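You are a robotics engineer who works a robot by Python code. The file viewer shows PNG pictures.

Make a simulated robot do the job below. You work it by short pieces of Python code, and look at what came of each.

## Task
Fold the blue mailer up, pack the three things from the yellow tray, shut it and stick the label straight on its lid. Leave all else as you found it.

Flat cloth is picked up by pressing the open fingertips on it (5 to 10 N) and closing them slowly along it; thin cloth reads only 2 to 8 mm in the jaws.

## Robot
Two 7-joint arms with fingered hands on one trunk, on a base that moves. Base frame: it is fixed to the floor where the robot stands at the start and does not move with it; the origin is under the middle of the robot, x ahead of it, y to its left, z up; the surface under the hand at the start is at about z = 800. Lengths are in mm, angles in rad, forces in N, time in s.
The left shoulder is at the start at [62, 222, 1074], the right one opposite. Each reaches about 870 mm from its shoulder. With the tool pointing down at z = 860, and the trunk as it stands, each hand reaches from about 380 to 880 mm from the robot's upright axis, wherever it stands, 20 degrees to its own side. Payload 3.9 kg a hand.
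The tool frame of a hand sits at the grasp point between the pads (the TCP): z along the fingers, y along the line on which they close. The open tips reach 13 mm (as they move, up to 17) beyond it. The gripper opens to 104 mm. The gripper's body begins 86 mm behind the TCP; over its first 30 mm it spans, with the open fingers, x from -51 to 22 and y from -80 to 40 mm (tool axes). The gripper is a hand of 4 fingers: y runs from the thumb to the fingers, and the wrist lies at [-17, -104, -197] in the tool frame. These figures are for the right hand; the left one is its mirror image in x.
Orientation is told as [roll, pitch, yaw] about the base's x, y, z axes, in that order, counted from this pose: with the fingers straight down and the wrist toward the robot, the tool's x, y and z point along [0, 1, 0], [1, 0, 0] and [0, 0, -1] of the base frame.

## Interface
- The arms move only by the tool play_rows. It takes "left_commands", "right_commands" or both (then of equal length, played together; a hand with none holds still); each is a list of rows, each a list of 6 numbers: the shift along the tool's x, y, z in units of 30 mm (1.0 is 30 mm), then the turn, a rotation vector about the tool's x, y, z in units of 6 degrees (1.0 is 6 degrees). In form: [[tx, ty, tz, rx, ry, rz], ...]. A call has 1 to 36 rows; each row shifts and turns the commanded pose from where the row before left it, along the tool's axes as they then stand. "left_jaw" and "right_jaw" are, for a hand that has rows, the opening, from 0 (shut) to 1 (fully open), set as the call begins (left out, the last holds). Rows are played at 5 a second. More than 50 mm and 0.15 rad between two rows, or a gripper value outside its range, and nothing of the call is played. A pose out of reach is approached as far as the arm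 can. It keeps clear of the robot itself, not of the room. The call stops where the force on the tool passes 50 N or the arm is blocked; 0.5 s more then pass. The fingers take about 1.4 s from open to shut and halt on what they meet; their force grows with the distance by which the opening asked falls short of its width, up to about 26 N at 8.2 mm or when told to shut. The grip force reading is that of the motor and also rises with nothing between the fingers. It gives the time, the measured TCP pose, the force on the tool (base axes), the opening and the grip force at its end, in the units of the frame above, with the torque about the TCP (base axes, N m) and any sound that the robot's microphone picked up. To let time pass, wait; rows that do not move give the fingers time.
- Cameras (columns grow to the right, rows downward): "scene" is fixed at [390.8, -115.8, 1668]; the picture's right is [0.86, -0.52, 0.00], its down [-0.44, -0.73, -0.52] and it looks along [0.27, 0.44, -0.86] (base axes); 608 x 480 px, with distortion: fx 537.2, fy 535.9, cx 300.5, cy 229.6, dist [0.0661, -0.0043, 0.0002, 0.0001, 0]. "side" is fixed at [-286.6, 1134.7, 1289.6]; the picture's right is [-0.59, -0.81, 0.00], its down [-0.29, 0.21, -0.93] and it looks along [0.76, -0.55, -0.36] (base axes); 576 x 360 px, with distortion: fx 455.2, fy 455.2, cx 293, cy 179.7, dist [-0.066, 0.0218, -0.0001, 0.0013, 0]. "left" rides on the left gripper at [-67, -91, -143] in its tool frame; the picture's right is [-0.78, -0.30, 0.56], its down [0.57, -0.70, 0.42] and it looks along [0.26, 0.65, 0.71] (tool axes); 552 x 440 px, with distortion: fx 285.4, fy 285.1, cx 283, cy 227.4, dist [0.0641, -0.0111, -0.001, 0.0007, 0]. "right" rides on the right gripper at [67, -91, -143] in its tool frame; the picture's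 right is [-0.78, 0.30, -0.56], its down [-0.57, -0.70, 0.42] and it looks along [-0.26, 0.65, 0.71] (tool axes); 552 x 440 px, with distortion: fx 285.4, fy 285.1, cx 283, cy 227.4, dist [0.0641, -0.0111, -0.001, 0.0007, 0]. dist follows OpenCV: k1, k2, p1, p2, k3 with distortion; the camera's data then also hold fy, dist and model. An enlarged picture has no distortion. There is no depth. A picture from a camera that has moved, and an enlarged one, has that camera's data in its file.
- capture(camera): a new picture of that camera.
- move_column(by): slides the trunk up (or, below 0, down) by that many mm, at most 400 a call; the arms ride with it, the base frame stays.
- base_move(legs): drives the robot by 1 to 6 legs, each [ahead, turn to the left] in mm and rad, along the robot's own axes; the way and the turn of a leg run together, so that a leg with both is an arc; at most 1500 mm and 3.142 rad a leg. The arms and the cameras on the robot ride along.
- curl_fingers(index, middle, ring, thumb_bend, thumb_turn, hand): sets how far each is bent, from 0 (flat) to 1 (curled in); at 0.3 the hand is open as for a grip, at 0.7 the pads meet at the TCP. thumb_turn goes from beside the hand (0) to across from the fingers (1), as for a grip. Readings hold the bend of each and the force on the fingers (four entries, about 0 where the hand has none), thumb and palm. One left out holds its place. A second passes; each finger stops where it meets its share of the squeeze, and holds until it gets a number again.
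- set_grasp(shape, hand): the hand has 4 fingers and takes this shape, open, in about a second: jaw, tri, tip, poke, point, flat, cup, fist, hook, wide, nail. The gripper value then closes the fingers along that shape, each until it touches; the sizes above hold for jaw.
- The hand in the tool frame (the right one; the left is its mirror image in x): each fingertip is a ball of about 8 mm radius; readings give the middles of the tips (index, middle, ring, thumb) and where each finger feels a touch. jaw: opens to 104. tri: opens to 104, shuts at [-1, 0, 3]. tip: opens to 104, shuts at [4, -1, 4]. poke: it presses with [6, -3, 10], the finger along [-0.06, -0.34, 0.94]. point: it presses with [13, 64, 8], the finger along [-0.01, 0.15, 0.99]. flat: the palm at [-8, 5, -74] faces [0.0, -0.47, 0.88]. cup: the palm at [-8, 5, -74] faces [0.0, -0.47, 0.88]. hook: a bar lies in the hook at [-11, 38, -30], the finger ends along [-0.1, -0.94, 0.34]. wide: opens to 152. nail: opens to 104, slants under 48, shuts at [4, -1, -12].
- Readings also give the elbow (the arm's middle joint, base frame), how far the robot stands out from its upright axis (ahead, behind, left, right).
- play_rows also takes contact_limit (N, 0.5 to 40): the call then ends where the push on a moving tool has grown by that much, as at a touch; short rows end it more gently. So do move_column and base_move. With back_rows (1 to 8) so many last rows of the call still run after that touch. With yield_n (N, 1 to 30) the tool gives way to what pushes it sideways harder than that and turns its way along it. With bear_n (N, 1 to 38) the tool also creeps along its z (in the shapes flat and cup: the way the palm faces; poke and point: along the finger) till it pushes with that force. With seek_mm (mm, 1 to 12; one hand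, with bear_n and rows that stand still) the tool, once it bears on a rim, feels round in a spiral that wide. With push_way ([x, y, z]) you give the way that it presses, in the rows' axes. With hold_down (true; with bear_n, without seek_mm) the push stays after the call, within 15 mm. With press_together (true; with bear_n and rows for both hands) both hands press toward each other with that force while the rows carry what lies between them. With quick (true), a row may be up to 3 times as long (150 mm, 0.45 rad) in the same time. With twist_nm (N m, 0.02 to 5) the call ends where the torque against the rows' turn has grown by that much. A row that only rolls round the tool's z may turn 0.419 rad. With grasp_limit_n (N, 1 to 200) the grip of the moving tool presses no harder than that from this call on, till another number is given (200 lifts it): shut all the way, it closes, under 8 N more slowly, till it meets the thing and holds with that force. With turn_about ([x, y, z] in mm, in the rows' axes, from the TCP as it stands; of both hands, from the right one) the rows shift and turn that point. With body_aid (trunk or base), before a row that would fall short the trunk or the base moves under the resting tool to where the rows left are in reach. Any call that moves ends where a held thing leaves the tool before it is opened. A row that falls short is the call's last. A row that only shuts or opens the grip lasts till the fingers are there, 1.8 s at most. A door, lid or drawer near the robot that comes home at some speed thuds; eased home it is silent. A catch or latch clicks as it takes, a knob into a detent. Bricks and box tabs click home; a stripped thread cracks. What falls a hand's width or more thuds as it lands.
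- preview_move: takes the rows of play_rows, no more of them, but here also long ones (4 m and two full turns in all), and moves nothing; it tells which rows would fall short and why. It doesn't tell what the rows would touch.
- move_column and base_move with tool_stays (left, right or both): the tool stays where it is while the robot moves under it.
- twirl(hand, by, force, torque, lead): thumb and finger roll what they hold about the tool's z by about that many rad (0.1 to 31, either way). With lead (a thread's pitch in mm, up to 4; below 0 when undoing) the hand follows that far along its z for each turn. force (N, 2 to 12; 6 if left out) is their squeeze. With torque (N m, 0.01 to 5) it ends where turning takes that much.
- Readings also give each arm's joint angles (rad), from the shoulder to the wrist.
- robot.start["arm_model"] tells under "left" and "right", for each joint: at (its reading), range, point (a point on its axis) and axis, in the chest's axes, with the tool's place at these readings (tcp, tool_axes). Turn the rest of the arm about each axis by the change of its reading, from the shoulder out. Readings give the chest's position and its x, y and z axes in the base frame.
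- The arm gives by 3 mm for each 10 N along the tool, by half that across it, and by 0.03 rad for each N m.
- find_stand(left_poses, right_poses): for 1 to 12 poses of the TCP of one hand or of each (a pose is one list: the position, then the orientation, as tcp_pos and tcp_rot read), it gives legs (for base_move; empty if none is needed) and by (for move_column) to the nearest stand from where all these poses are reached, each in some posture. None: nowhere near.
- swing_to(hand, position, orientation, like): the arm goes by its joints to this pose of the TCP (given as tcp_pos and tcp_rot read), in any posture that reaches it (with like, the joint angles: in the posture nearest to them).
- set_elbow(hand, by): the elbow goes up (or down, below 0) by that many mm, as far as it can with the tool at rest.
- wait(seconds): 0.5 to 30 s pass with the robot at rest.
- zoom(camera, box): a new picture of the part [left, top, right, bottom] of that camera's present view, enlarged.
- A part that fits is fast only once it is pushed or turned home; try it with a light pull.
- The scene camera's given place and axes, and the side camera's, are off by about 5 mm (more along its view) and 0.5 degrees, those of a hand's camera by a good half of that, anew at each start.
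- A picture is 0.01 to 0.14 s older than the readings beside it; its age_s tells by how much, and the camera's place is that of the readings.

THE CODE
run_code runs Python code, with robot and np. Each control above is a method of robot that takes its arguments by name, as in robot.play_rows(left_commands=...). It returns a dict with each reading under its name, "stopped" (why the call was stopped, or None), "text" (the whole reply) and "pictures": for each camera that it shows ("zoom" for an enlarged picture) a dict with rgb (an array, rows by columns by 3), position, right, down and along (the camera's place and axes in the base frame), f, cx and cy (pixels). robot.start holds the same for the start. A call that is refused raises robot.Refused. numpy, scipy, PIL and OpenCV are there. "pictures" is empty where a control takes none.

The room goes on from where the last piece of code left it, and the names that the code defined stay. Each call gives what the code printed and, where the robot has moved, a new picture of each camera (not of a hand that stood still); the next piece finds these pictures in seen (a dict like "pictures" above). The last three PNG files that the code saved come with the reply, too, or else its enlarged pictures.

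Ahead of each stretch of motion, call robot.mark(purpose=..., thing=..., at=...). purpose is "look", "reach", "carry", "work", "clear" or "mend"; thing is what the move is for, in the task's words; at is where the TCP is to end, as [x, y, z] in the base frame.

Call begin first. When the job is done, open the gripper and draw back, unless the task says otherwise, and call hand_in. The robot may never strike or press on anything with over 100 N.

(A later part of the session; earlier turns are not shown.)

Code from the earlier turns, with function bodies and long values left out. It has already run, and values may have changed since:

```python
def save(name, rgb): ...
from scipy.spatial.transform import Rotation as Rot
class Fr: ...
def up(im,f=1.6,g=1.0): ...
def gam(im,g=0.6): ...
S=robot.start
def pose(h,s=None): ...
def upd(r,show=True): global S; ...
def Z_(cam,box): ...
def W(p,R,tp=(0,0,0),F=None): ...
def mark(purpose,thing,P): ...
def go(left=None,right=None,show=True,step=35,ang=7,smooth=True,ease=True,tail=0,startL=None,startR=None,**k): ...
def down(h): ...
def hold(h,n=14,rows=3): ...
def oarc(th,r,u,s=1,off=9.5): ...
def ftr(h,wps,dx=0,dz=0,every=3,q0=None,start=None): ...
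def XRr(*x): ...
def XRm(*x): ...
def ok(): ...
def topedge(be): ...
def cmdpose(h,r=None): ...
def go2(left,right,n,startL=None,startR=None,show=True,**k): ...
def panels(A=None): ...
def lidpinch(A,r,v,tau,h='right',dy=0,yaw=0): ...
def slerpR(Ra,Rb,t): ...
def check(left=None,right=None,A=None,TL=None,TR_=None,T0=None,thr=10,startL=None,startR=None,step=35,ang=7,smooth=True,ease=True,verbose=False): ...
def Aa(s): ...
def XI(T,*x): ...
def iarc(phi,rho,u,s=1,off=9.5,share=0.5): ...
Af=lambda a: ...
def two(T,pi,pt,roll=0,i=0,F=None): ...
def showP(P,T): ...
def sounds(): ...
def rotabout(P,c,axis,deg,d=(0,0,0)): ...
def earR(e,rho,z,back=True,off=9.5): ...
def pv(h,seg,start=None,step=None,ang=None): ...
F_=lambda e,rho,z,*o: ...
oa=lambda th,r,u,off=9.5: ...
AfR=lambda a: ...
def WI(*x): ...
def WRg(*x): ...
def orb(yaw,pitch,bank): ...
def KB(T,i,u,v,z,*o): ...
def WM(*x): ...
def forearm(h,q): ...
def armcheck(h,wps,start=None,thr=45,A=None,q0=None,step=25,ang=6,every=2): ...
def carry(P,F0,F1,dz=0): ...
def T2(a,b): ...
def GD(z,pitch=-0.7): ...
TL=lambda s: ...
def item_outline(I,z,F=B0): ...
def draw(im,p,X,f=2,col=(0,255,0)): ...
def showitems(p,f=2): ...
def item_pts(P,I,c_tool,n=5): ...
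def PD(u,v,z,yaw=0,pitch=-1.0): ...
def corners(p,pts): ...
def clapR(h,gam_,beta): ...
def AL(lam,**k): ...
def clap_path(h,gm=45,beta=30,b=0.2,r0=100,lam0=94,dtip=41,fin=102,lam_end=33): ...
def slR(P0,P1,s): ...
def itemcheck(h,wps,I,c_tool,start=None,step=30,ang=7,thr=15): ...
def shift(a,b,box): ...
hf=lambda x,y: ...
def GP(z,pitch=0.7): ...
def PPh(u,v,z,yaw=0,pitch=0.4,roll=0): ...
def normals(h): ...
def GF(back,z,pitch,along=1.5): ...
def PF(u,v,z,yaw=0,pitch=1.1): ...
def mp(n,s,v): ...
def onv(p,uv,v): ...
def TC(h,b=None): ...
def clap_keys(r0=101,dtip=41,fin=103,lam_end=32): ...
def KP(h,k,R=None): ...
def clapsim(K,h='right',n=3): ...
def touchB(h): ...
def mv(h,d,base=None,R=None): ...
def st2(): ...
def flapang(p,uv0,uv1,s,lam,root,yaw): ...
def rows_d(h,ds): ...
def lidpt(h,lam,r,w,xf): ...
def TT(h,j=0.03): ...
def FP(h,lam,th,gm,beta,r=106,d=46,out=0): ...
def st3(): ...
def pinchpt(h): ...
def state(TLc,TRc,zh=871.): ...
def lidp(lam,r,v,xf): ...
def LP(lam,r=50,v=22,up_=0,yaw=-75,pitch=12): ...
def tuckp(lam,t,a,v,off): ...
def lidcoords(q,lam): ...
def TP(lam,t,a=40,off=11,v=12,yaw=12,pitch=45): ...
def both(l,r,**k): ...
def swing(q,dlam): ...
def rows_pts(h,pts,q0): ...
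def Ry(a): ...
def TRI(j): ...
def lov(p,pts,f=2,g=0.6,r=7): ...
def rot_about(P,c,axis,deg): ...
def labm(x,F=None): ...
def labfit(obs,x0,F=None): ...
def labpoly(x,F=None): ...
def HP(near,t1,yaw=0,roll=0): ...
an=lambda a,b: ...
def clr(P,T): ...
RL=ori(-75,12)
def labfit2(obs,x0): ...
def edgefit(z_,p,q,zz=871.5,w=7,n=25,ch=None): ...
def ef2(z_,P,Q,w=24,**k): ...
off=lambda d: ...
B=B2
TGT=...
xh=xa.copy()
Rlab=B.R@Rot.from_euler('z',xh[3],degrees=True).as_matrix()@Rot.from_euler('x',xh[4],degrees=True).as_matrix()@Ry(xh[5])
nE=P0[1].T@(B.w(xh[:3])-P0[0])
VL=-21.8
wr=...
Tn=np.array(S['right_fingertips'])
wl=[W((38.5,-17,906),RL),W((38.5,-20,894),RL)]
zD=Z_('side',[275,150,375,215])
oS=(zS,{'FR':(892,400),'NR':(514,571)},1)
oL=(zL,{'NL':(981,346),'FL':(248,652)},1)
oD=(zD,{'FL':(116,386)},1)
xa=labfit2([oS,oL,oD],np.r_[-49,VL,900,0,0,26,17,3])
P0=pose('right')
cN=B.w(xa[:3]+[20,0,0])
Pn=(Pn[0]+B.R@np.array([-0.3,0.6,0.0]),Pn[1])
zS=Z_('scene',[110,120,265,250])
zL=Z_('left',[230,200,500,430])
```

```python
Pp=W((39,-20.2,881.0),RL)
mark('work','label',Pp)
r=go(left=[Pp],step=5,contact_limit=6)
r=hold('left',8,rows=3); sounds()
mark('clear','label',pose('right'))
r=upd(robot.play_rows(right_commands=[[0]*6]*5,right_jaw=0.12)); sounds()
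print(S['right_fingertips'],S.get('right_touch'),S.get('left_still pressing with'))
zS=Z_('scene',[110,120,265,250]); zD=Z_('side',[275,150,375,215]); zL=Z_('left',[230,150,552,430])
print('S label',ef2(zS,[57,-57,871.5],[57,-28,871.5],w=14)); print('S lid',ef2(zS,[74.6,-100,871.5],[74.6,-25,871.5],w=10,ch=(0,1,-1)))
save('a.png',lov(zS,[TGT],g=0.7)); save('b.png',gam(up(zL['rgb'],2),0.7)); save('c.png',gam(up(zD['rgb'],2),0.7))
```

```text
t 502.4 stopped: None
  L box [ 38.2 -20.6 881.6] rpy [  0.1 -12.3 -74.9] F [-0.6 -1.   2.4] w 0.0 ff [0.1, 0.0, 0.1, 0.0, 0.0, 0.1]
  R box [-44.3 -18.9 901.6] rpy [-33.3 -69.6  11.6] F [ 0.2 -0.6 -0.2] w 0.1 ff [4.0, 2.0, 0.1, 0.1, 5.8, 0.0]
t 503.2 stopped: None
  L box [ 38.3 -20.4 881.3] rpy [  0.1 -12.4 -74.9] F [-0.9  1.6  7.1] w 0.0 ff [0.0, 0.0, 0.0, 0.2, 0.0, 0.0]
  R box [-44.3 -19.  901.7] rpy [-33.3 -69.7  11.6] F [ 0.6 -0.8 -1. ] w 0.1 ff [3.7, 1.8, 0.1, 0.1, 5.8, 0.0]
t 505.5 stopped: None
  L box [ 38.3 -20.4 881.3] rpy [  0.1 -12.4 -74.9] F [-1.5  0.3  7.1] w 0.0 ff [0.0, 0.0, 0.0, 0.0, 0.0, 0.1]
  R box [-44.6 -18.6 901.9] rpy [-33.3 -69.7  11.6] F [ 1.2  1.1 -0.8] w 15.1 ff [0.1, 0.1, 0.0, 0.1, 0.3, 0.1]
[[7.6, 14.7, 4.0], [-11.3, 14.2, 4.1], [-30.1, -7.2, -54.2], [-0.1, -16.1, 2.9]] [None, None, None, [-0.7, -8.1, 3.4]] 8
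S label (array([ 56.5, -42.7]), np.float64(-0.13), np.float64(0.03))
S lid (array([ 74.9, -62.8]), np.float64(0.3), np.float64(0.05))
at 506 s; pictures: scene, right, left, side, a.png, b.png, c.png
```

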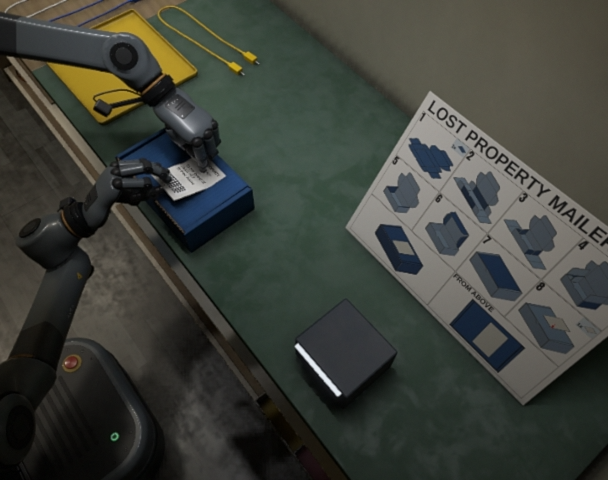

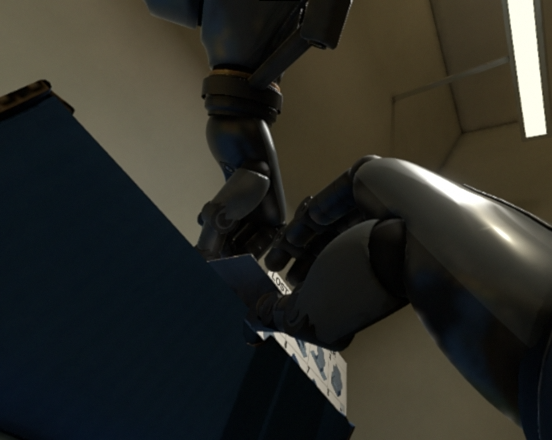

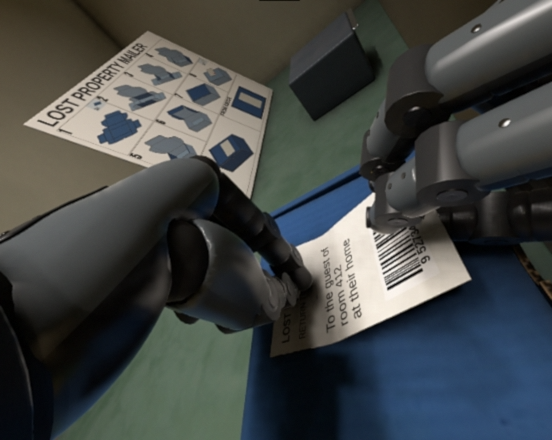

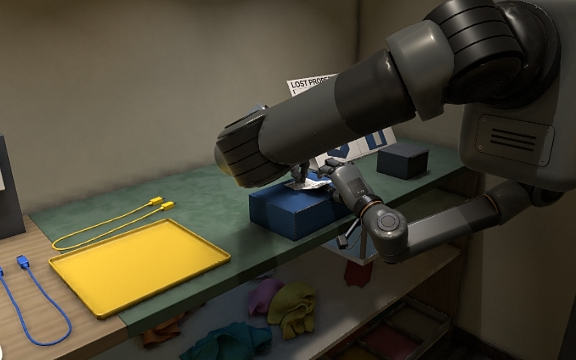

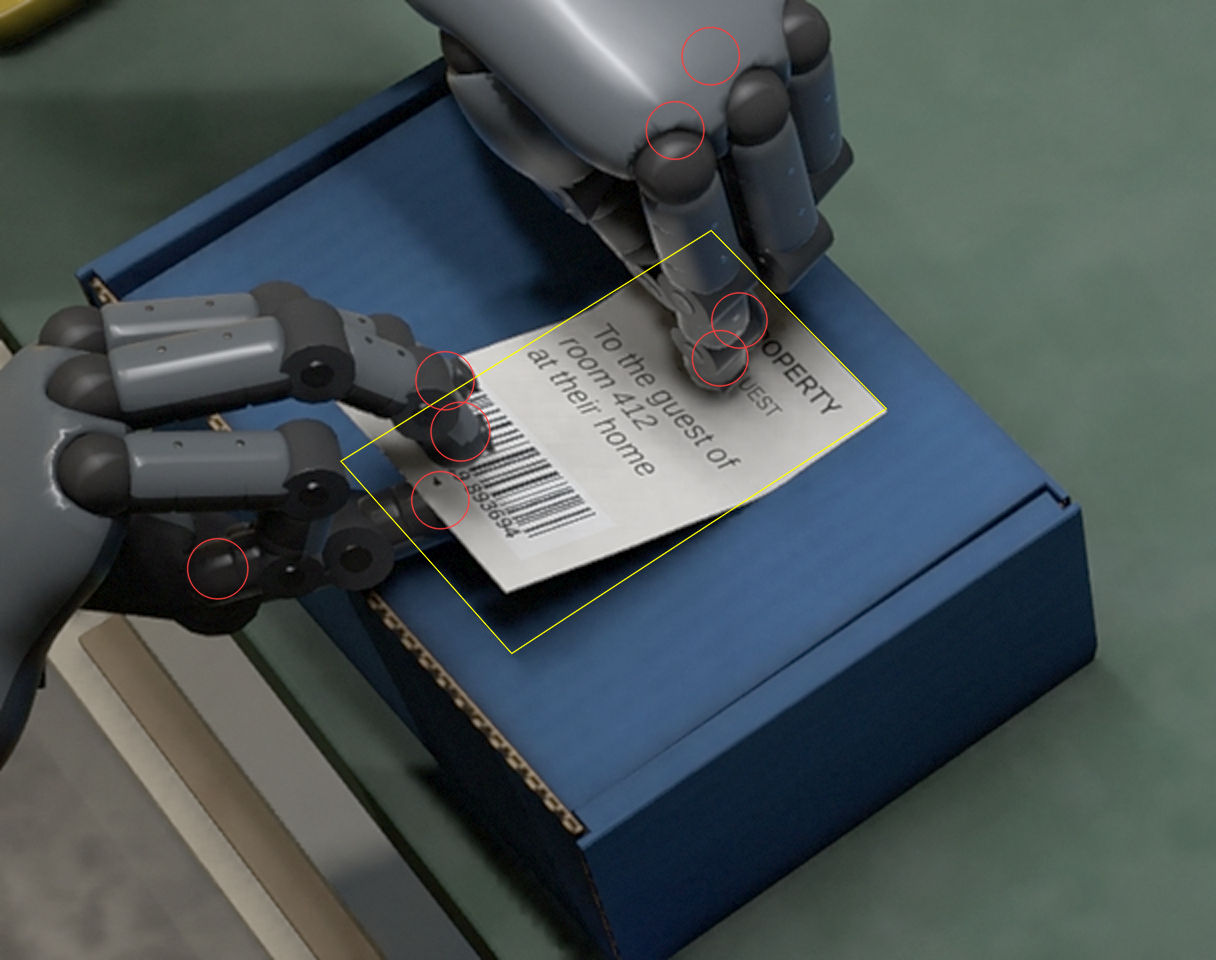

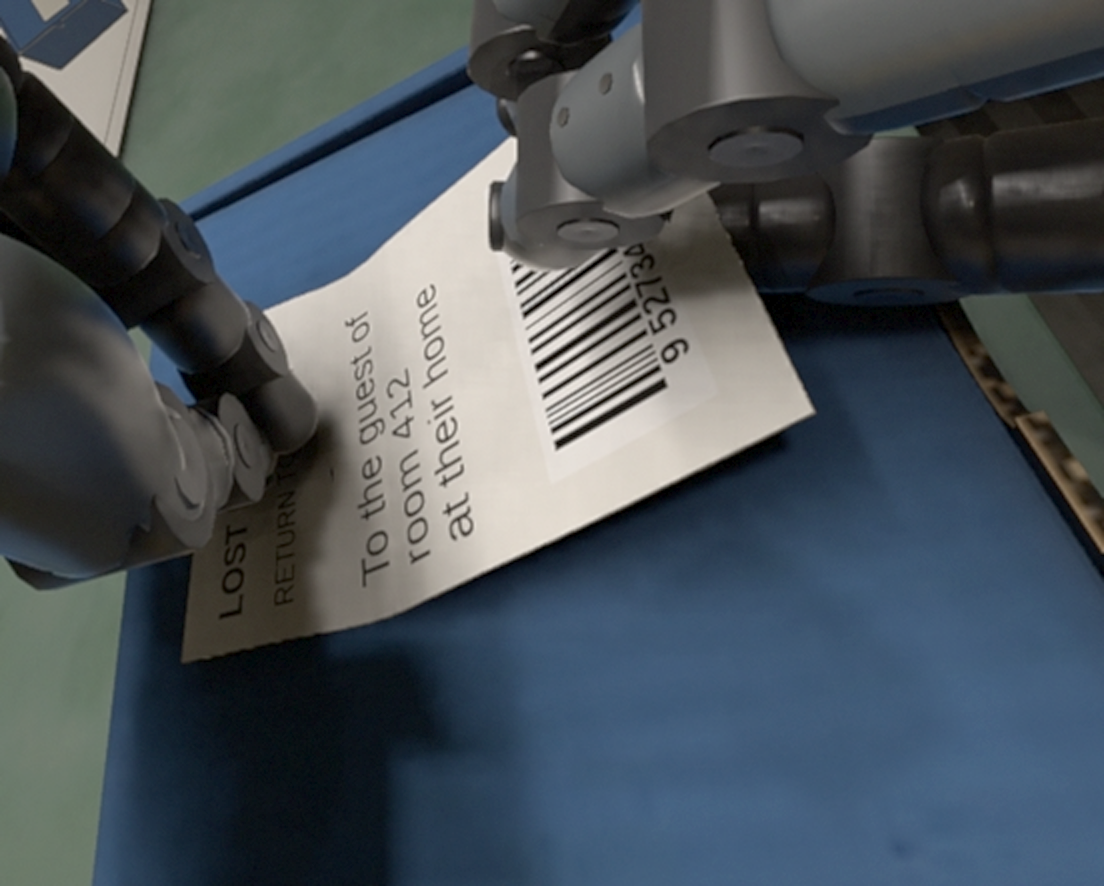

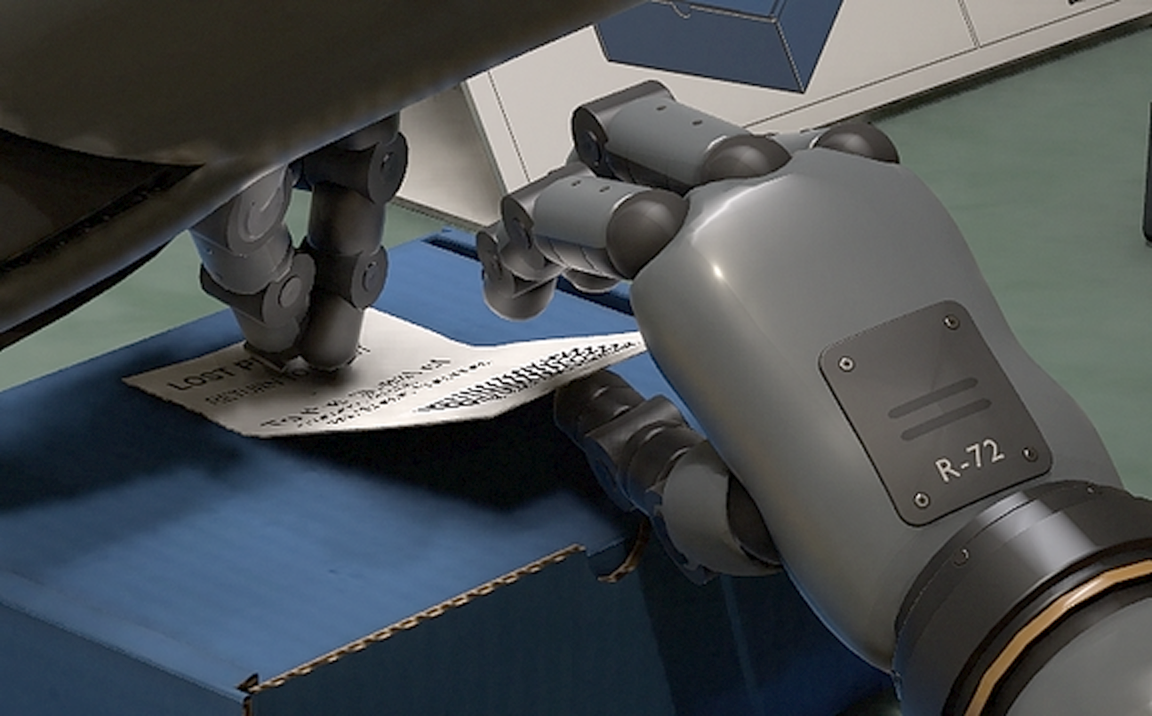

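```python
P0=pose('right'); off=lambda d:(P0[0]+B.R@np.array(d,float),P0[1])
mark('clear','label',off((-16,0,1)))
r=go(right=[off((-16,0,1))],step=2.7,ease=False,contact_limit=3); sounds()
print(S['right_fingertips'],S.get('right_touch'),S.get('left_still pressing with'))
zS=Z_('scene',[110,120,265,250]); zD=Z_('side',[275,150,375,215]); zL=Z_('left',[230,150,552,430])
save('a.png',lov(zS,[TGT],g=0.7)); save('b.png',gam(up(zL['rgb'],2),0.7)); save('c.png',gam(up(zD['rgb'],2),0.7))
```

```text
t 507.8 stopped: None
  L box [ 38.2 -20.2 881.1] rpy [  0.2 -12.4 -74.9] F [-0.5  1.4  8.3] w 0.0 ff [0.1, 0.0, 0.0, 0.0, 0.1, 0.0]
  R box [-59.2 -19.2 902.3] rpy [-33.3 -69.7  11.6] F [ 0.2 -0.5  0.8] w 13.0 ff [0.0, 0.0, 0.1, 0.1, 0.0, 0.0]
[[7.6, 14.7, 4.0], [-11.3, 14.2, 4.1], [-30.1, -7.2, -54.2], [0.3, -15.8, 3.3]] None 8
at 508 s; pictures: scene, right, side, a.png, b.png, c.png
```

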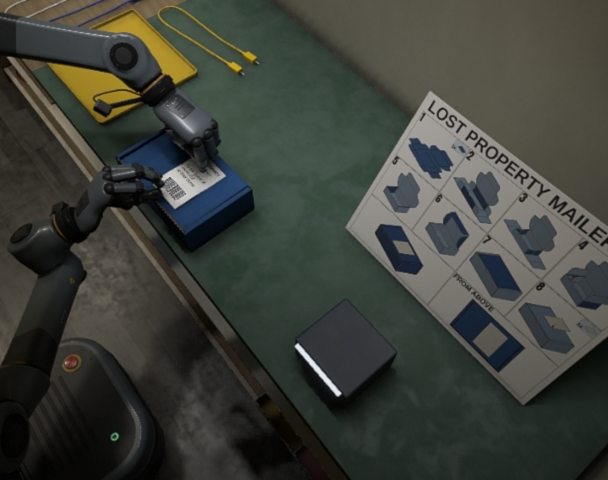

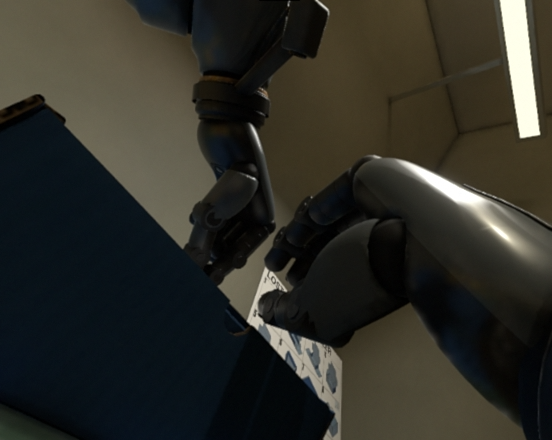

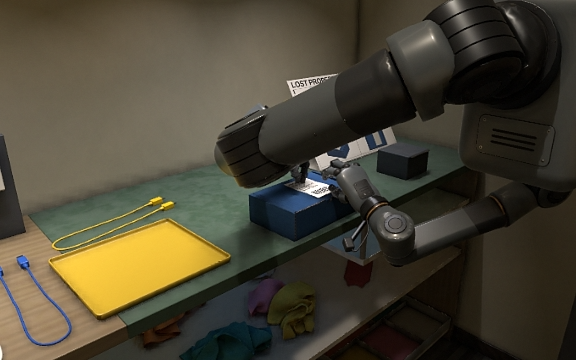

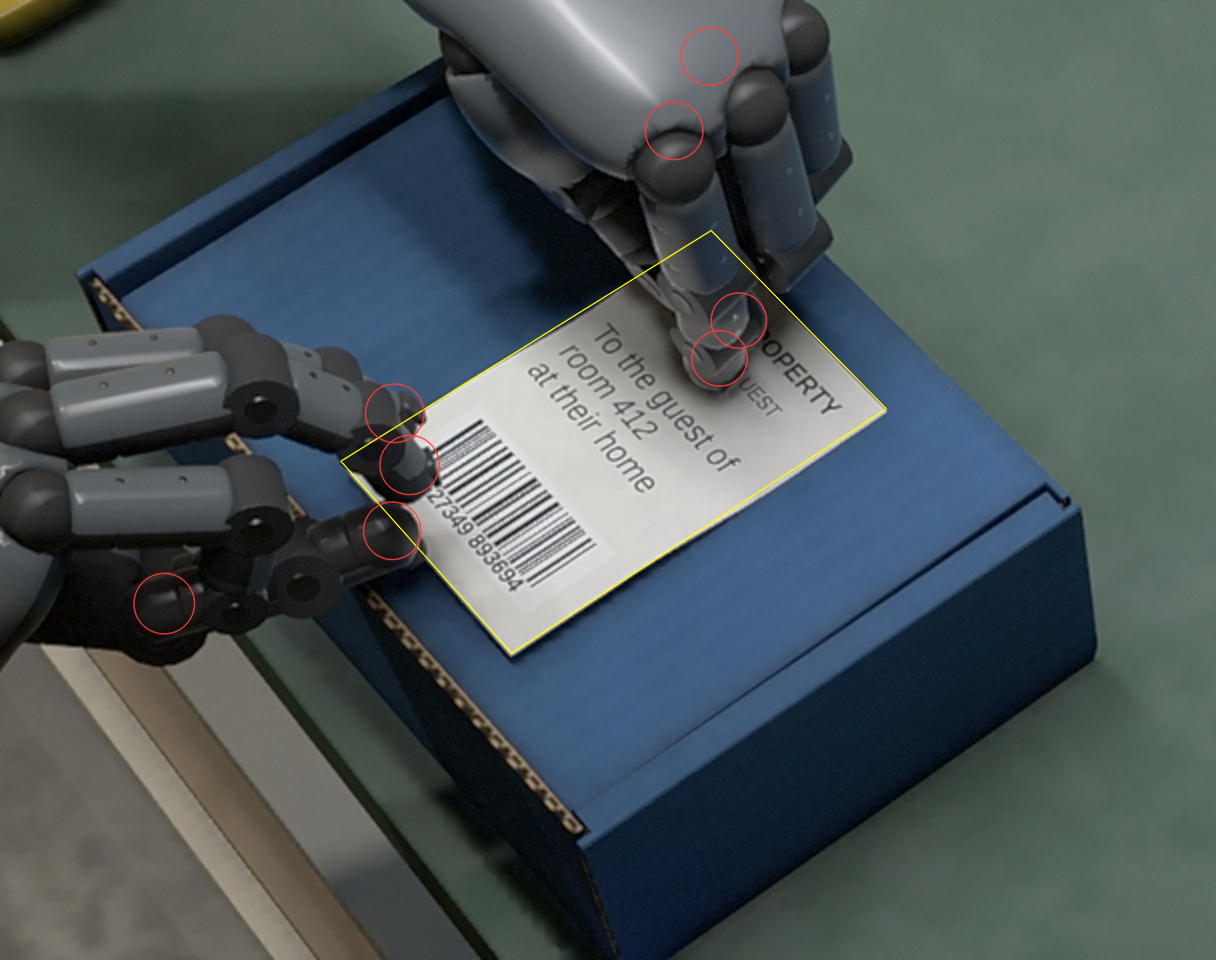

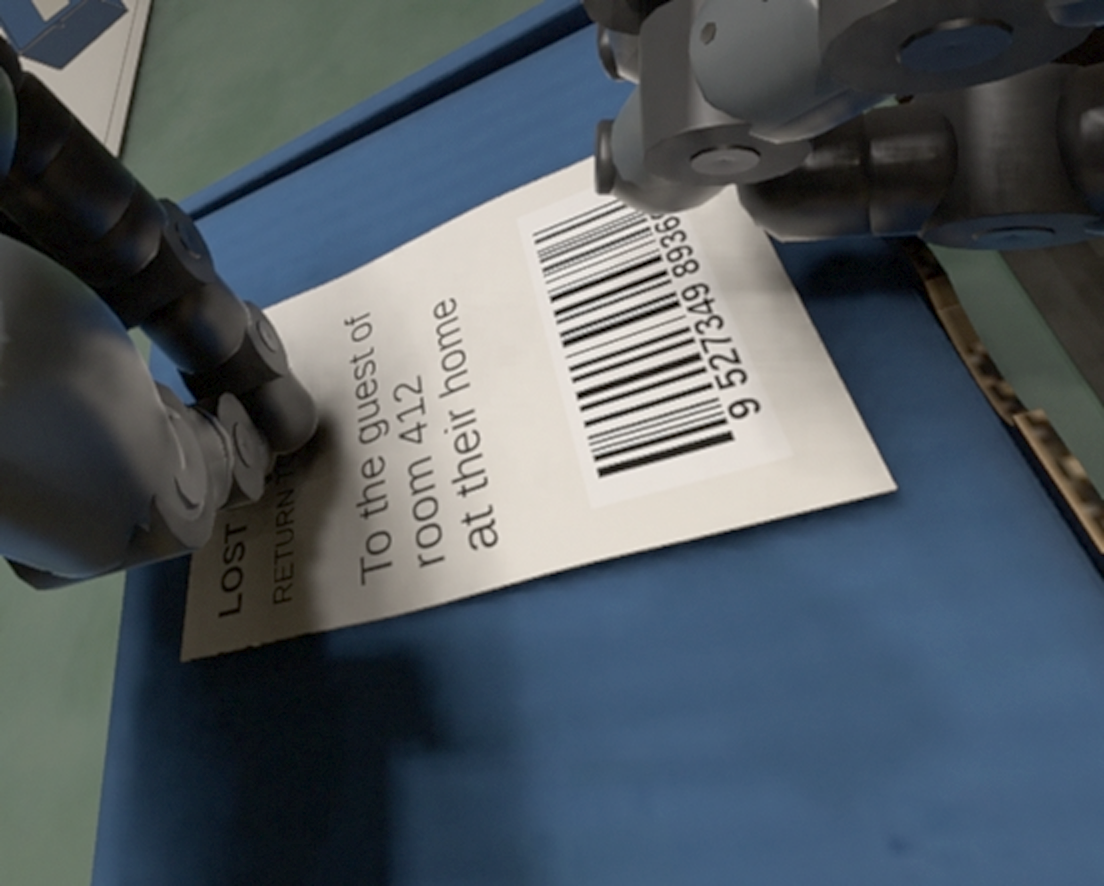

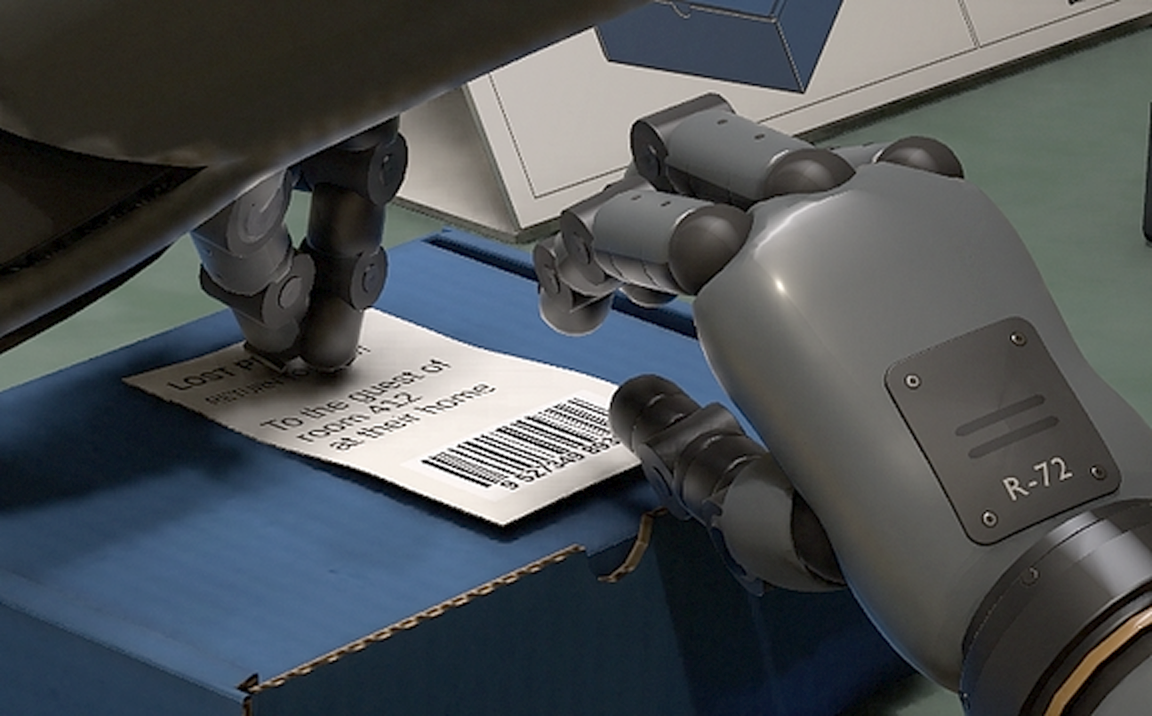

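```python
def zlid(u): return 881.2+(u-38)*0.04
def dabpose(u,v,dz=0): return W((u+2,v+2,zlid(u)+dz),RL)
P0=pose('right'); off=lambda d:(P0[0]+B.R@np.array(d,float),P0[1])
wr=[off((-35,0,5)),off((-80,-25,14)),off((-105,-70,22))]
pl,Rl=pose('left')
wl=[(pl+[0,0,9.],Rl),dabpose(18,-21.8,13),dabpose(0,-21.8,9),dabpose(0,-21.8,6)]
check(left=wl,right=wr,thr=5,step=22)
mark('work','label',dabpose(0,-21.8))
r=go(left=wl,right=wr,step=22); sounds()
zS=Z_('scene',[140,135,245,220]); zD=Z_('side',[280,165,345,205]); zL=Z_('left',[200,220,480,430])
save('a.png',gam(up(zS['rgb'],2),0.7)); save('b.png',gam(up(zL['rgb'],2),0.6)); save('c.png',gam(up(zD['rgb'],2),0.6))
```

```text
8 rows
t 510.4 stopped: None
  L box [  3.  -20.3 881.6] rpy [ -0.3 -11.7 -74.9] F [-0.7 -0.1  0.4] w 0.0 ff [0.0, 0.0, 0.0, 0.0, 0.0, 0.1]
  R box [-165.7  -89.9  923.2] rpy [-33.2 -69.6  11.5] F [-0.3  0.7  0.7] w 13.0 ff [0.1, 0.0, 0.0, 0.0, 0.0, 0.0]
at 510 s; pictures: scene, right, left, side, a.png, b.png, c.png
```

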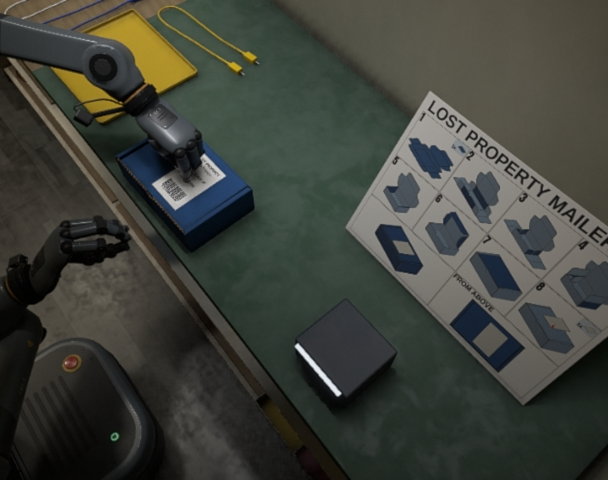

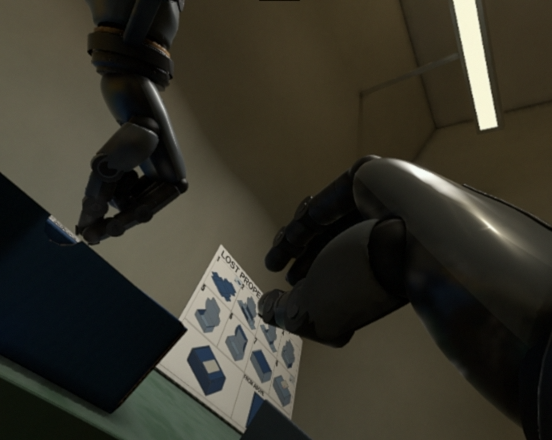

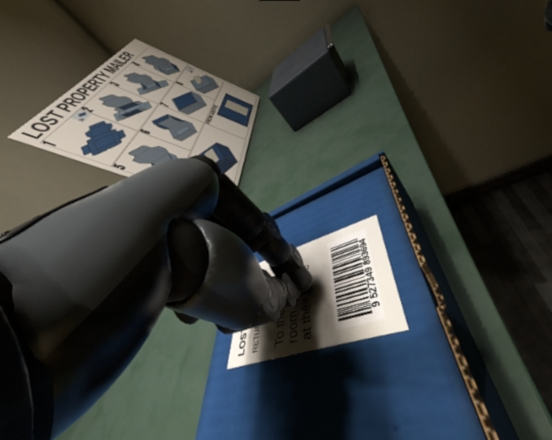

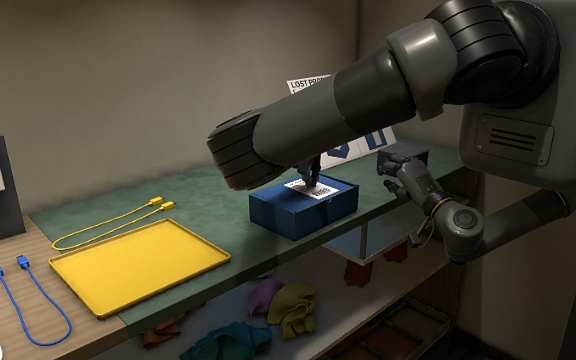

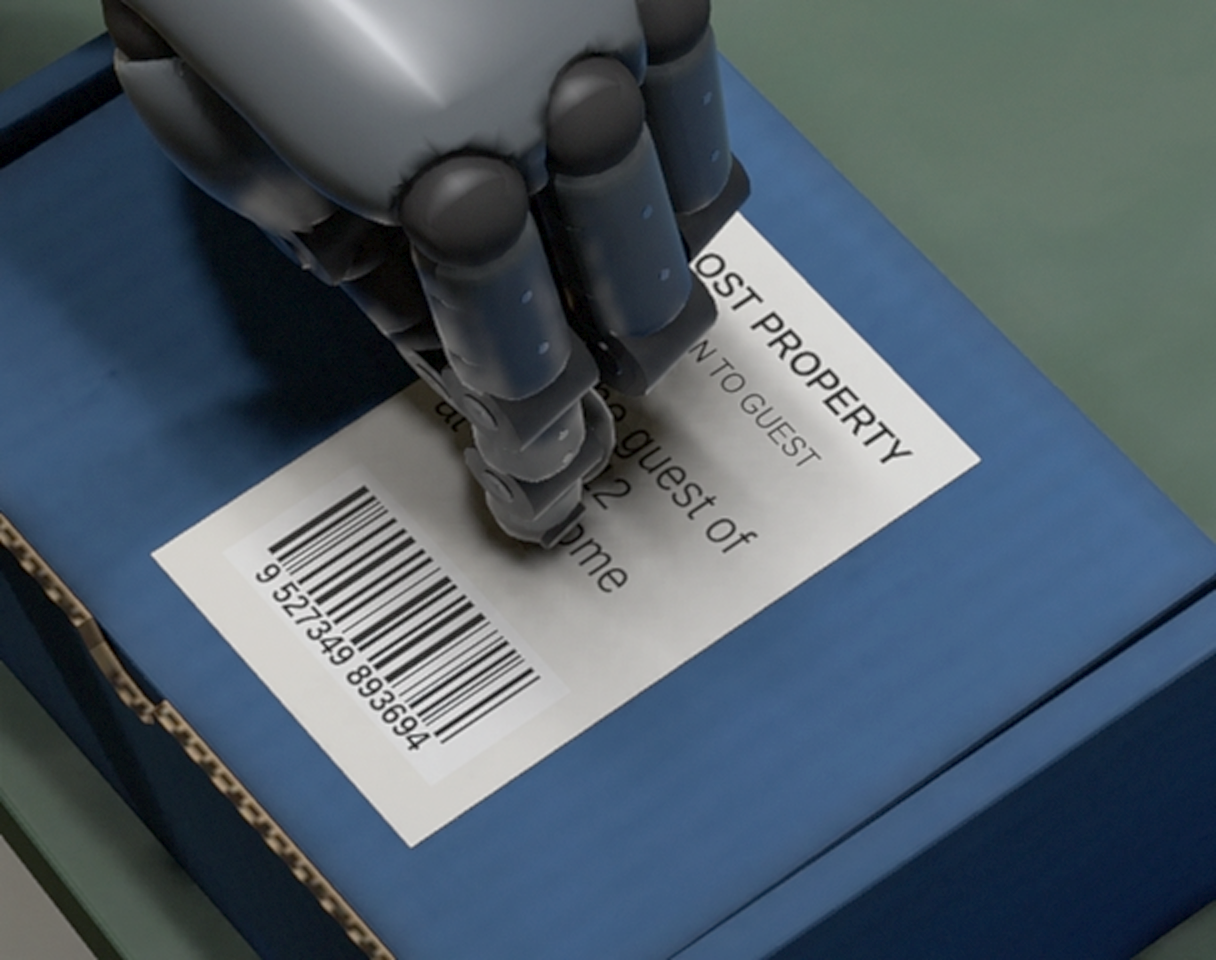

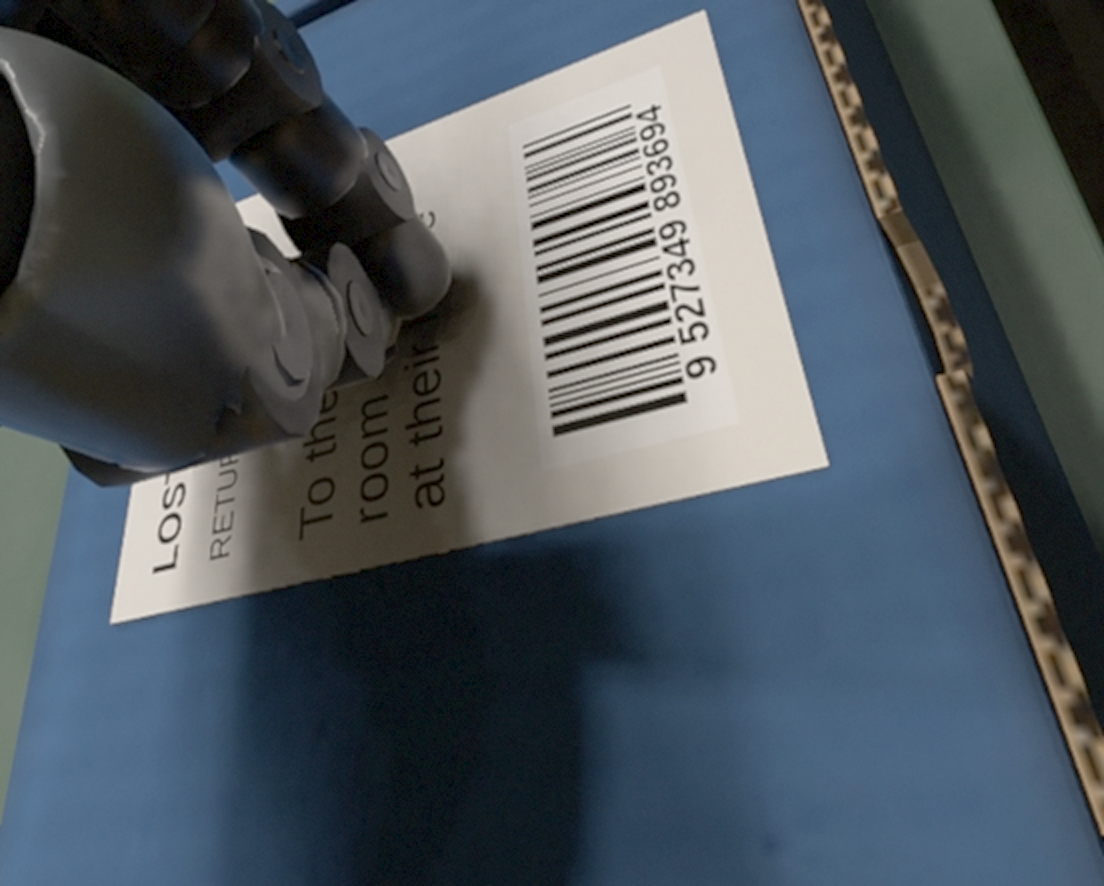

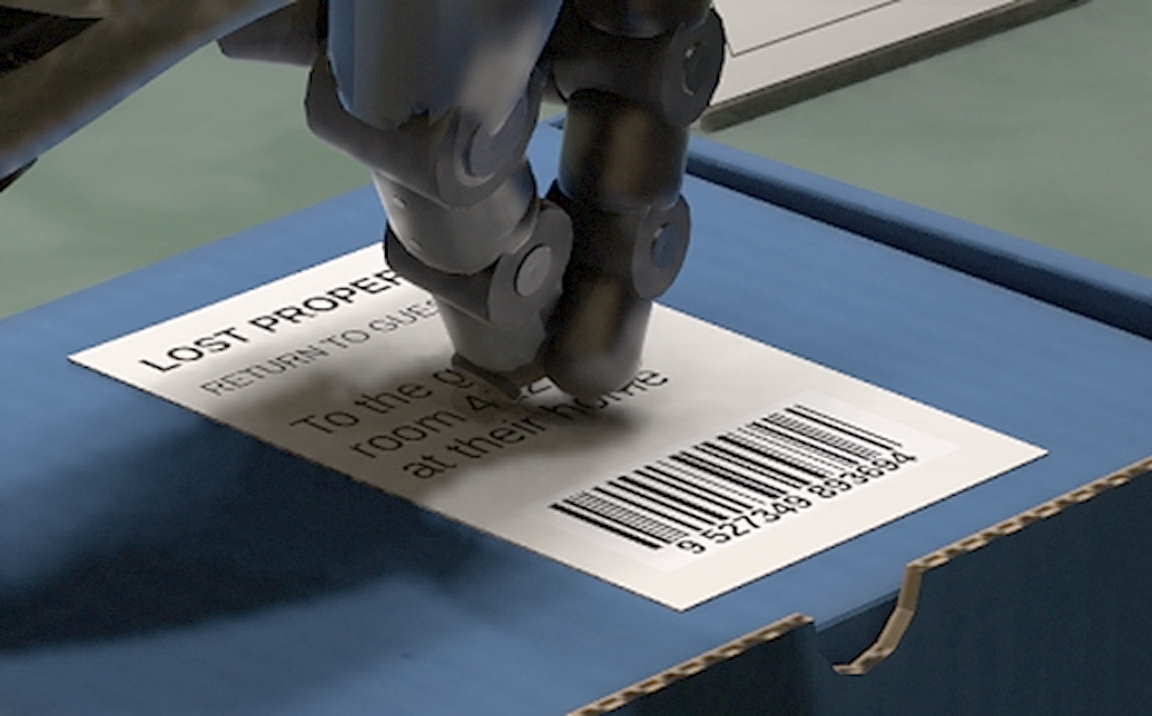

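```python
def press(n=8):
    upd(robot.play_rows(left_commands=[[0]*6]*3,bear_n=n,push_way=down('left')),False); ok()
    print('pressed at',B.l(pose('left')[0]).round(1),'F',np.round(B.R.T@S['left_wrist_force'],1))
def hop(u,v):
    st=cmdpose('left'); b=B.l(pose('left')[0]); e=dabpose(u,v,2.5); m=(b[:2]+B.l(e[0])[:2])/2
    wl=[W((b[0],b[1],max(b[2],zlid(b[0]))+6),RL),W((m[0],m[1],zlid(m[0])+9),RL),dabpose(u,v,7),e]
    mark('work','label',dabpose(u,v)); go(left=wl,startL=st,step=14,show=False); ok()
press(8)
hop(-38,-21.8); print(B.l(pose('left')[0]).round(1),S['left_wrist_force']); press(7); sounds()
zS=Z_('scene',[110,120,265,250]); zD=Z_('side',[275,150,375,215])
save('a.png',lov(zS,[TGT],g=0.7)); save('c.png',gam(up(zD['rgb'],2),0.6))
```

```text
pressed at [  1.9 -19.4 880.1] F [-1.   2.3  9. ]
[-36.2 -20.4 878.6] [-0.7, 0.3, 2.9]
pressed at [-36.3 -20.2 878.3] F [-0.5  1.2  7.2]
at 513 s; pictures: scene, left, side, a.png, c.png
```

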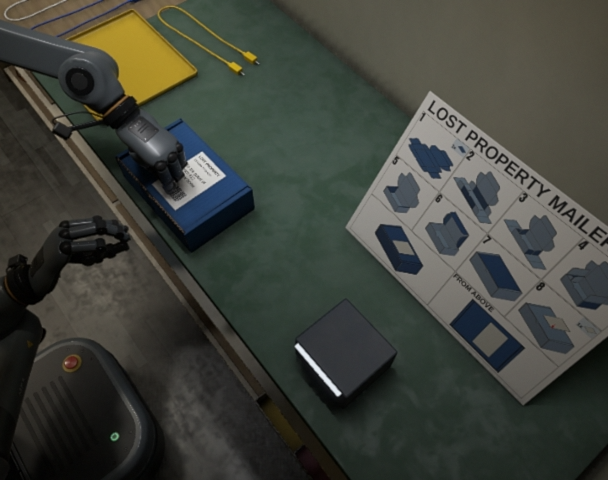

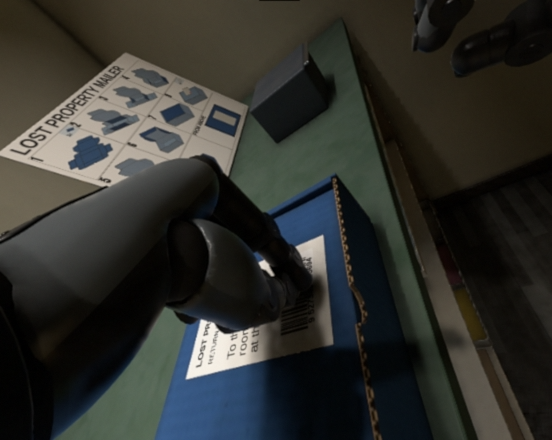

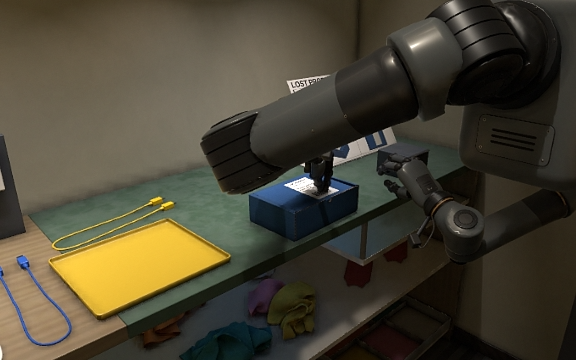

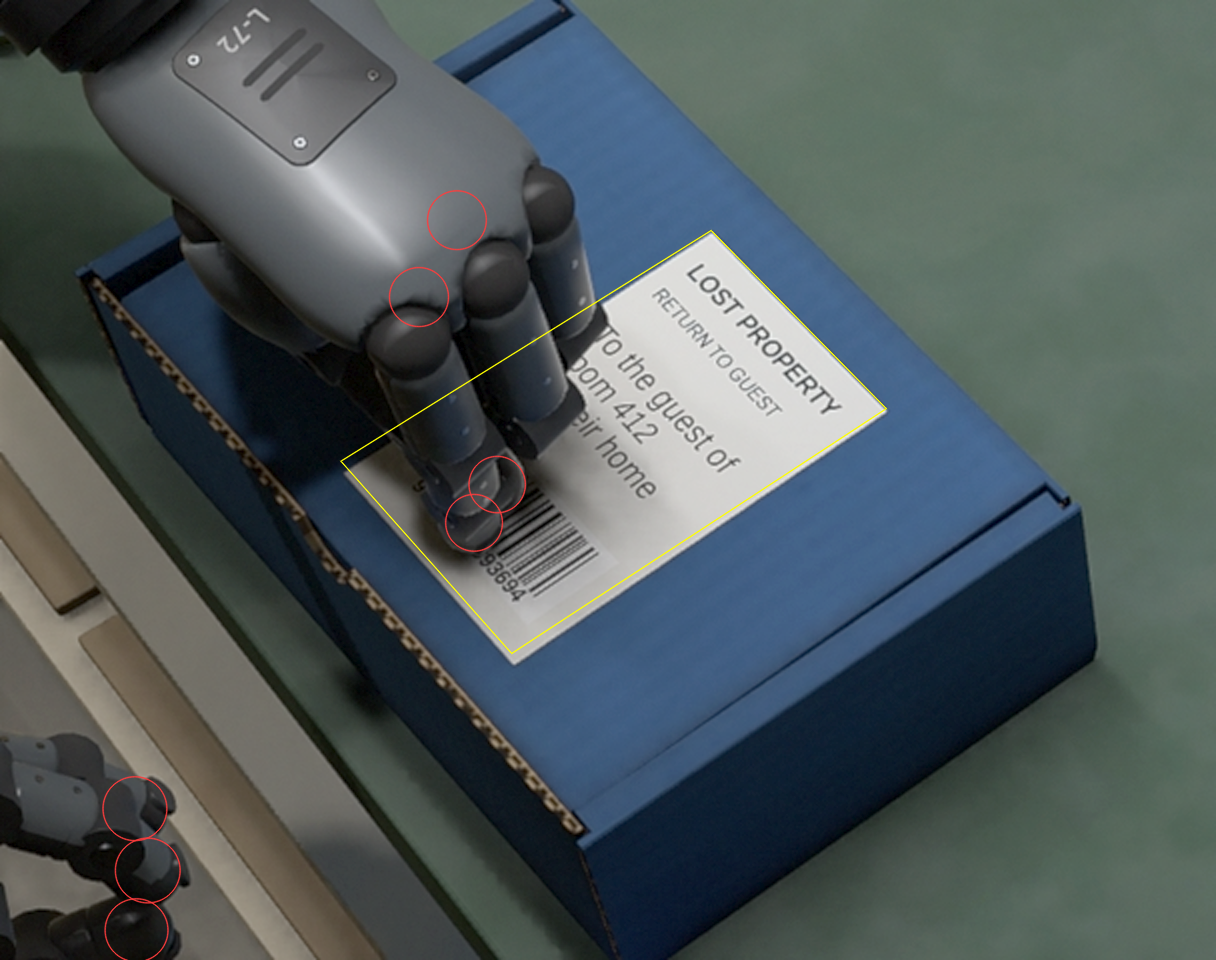

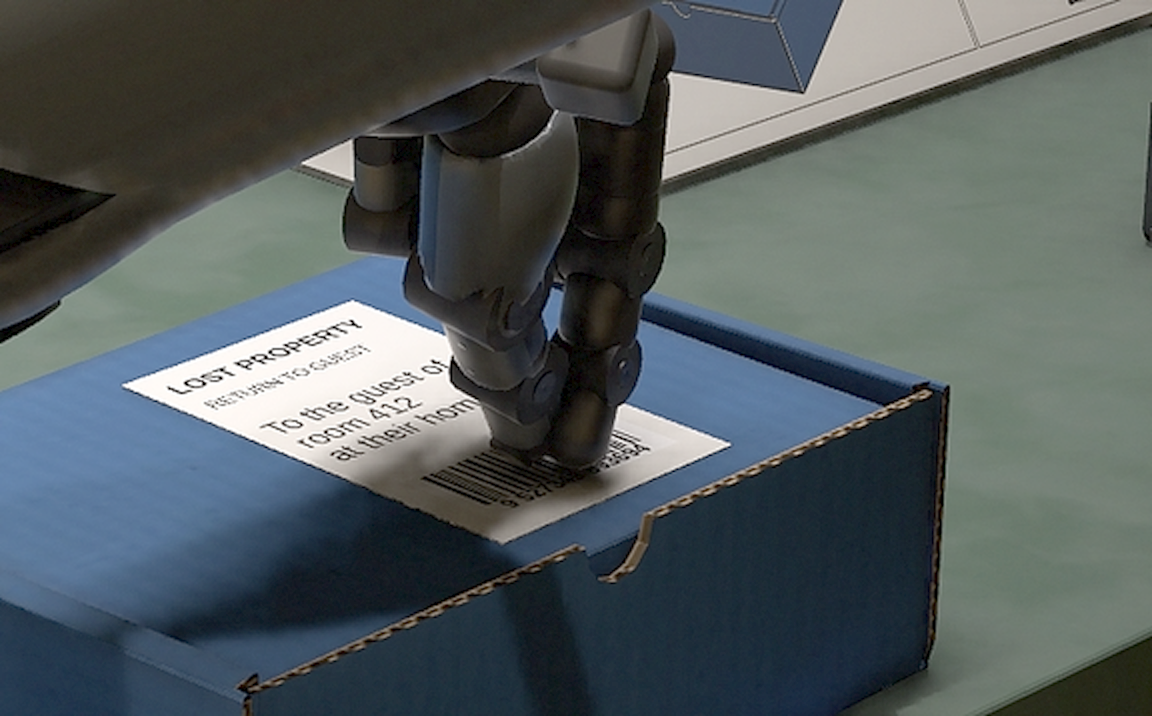

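```python
for u_,v_ in [(-38,-47),(0,-47),(38,-47),(38,3.5),(0,3.5),(-38,3.5)]:
    hop(u_,v_); press(7.5)
sounds()
zS=Z_('scene',[110,120,265,250]); zD=Z_('side',[275,150,375,215])
save('a.png',lov(zS,[TGT],g=0.7)); save('c.png',gam(up(zD['rgb'],2),0.6))
```

```text
pressed at [-35.2 -44.2 879.1] F [-1.6  2.3  9.5]
pressed at [  1.2 -43.5 879.9] F [-0.   1.5  7.4]
pressed at [ 39.5 -45.5 881.5] F [-0.2  2.3  7.1]
pressed at [ 39.    7.9 880.6] F [-1.   0.3  7. ]
pressed at [  1.7   5.7 880.5] F [-1.4  3.3  9.6]
pressed at [-36.    6.1 878.7] F [-0.2  0.3  7.2]
at 527 s; pictures: scene, left, side, a.png, c.png
```

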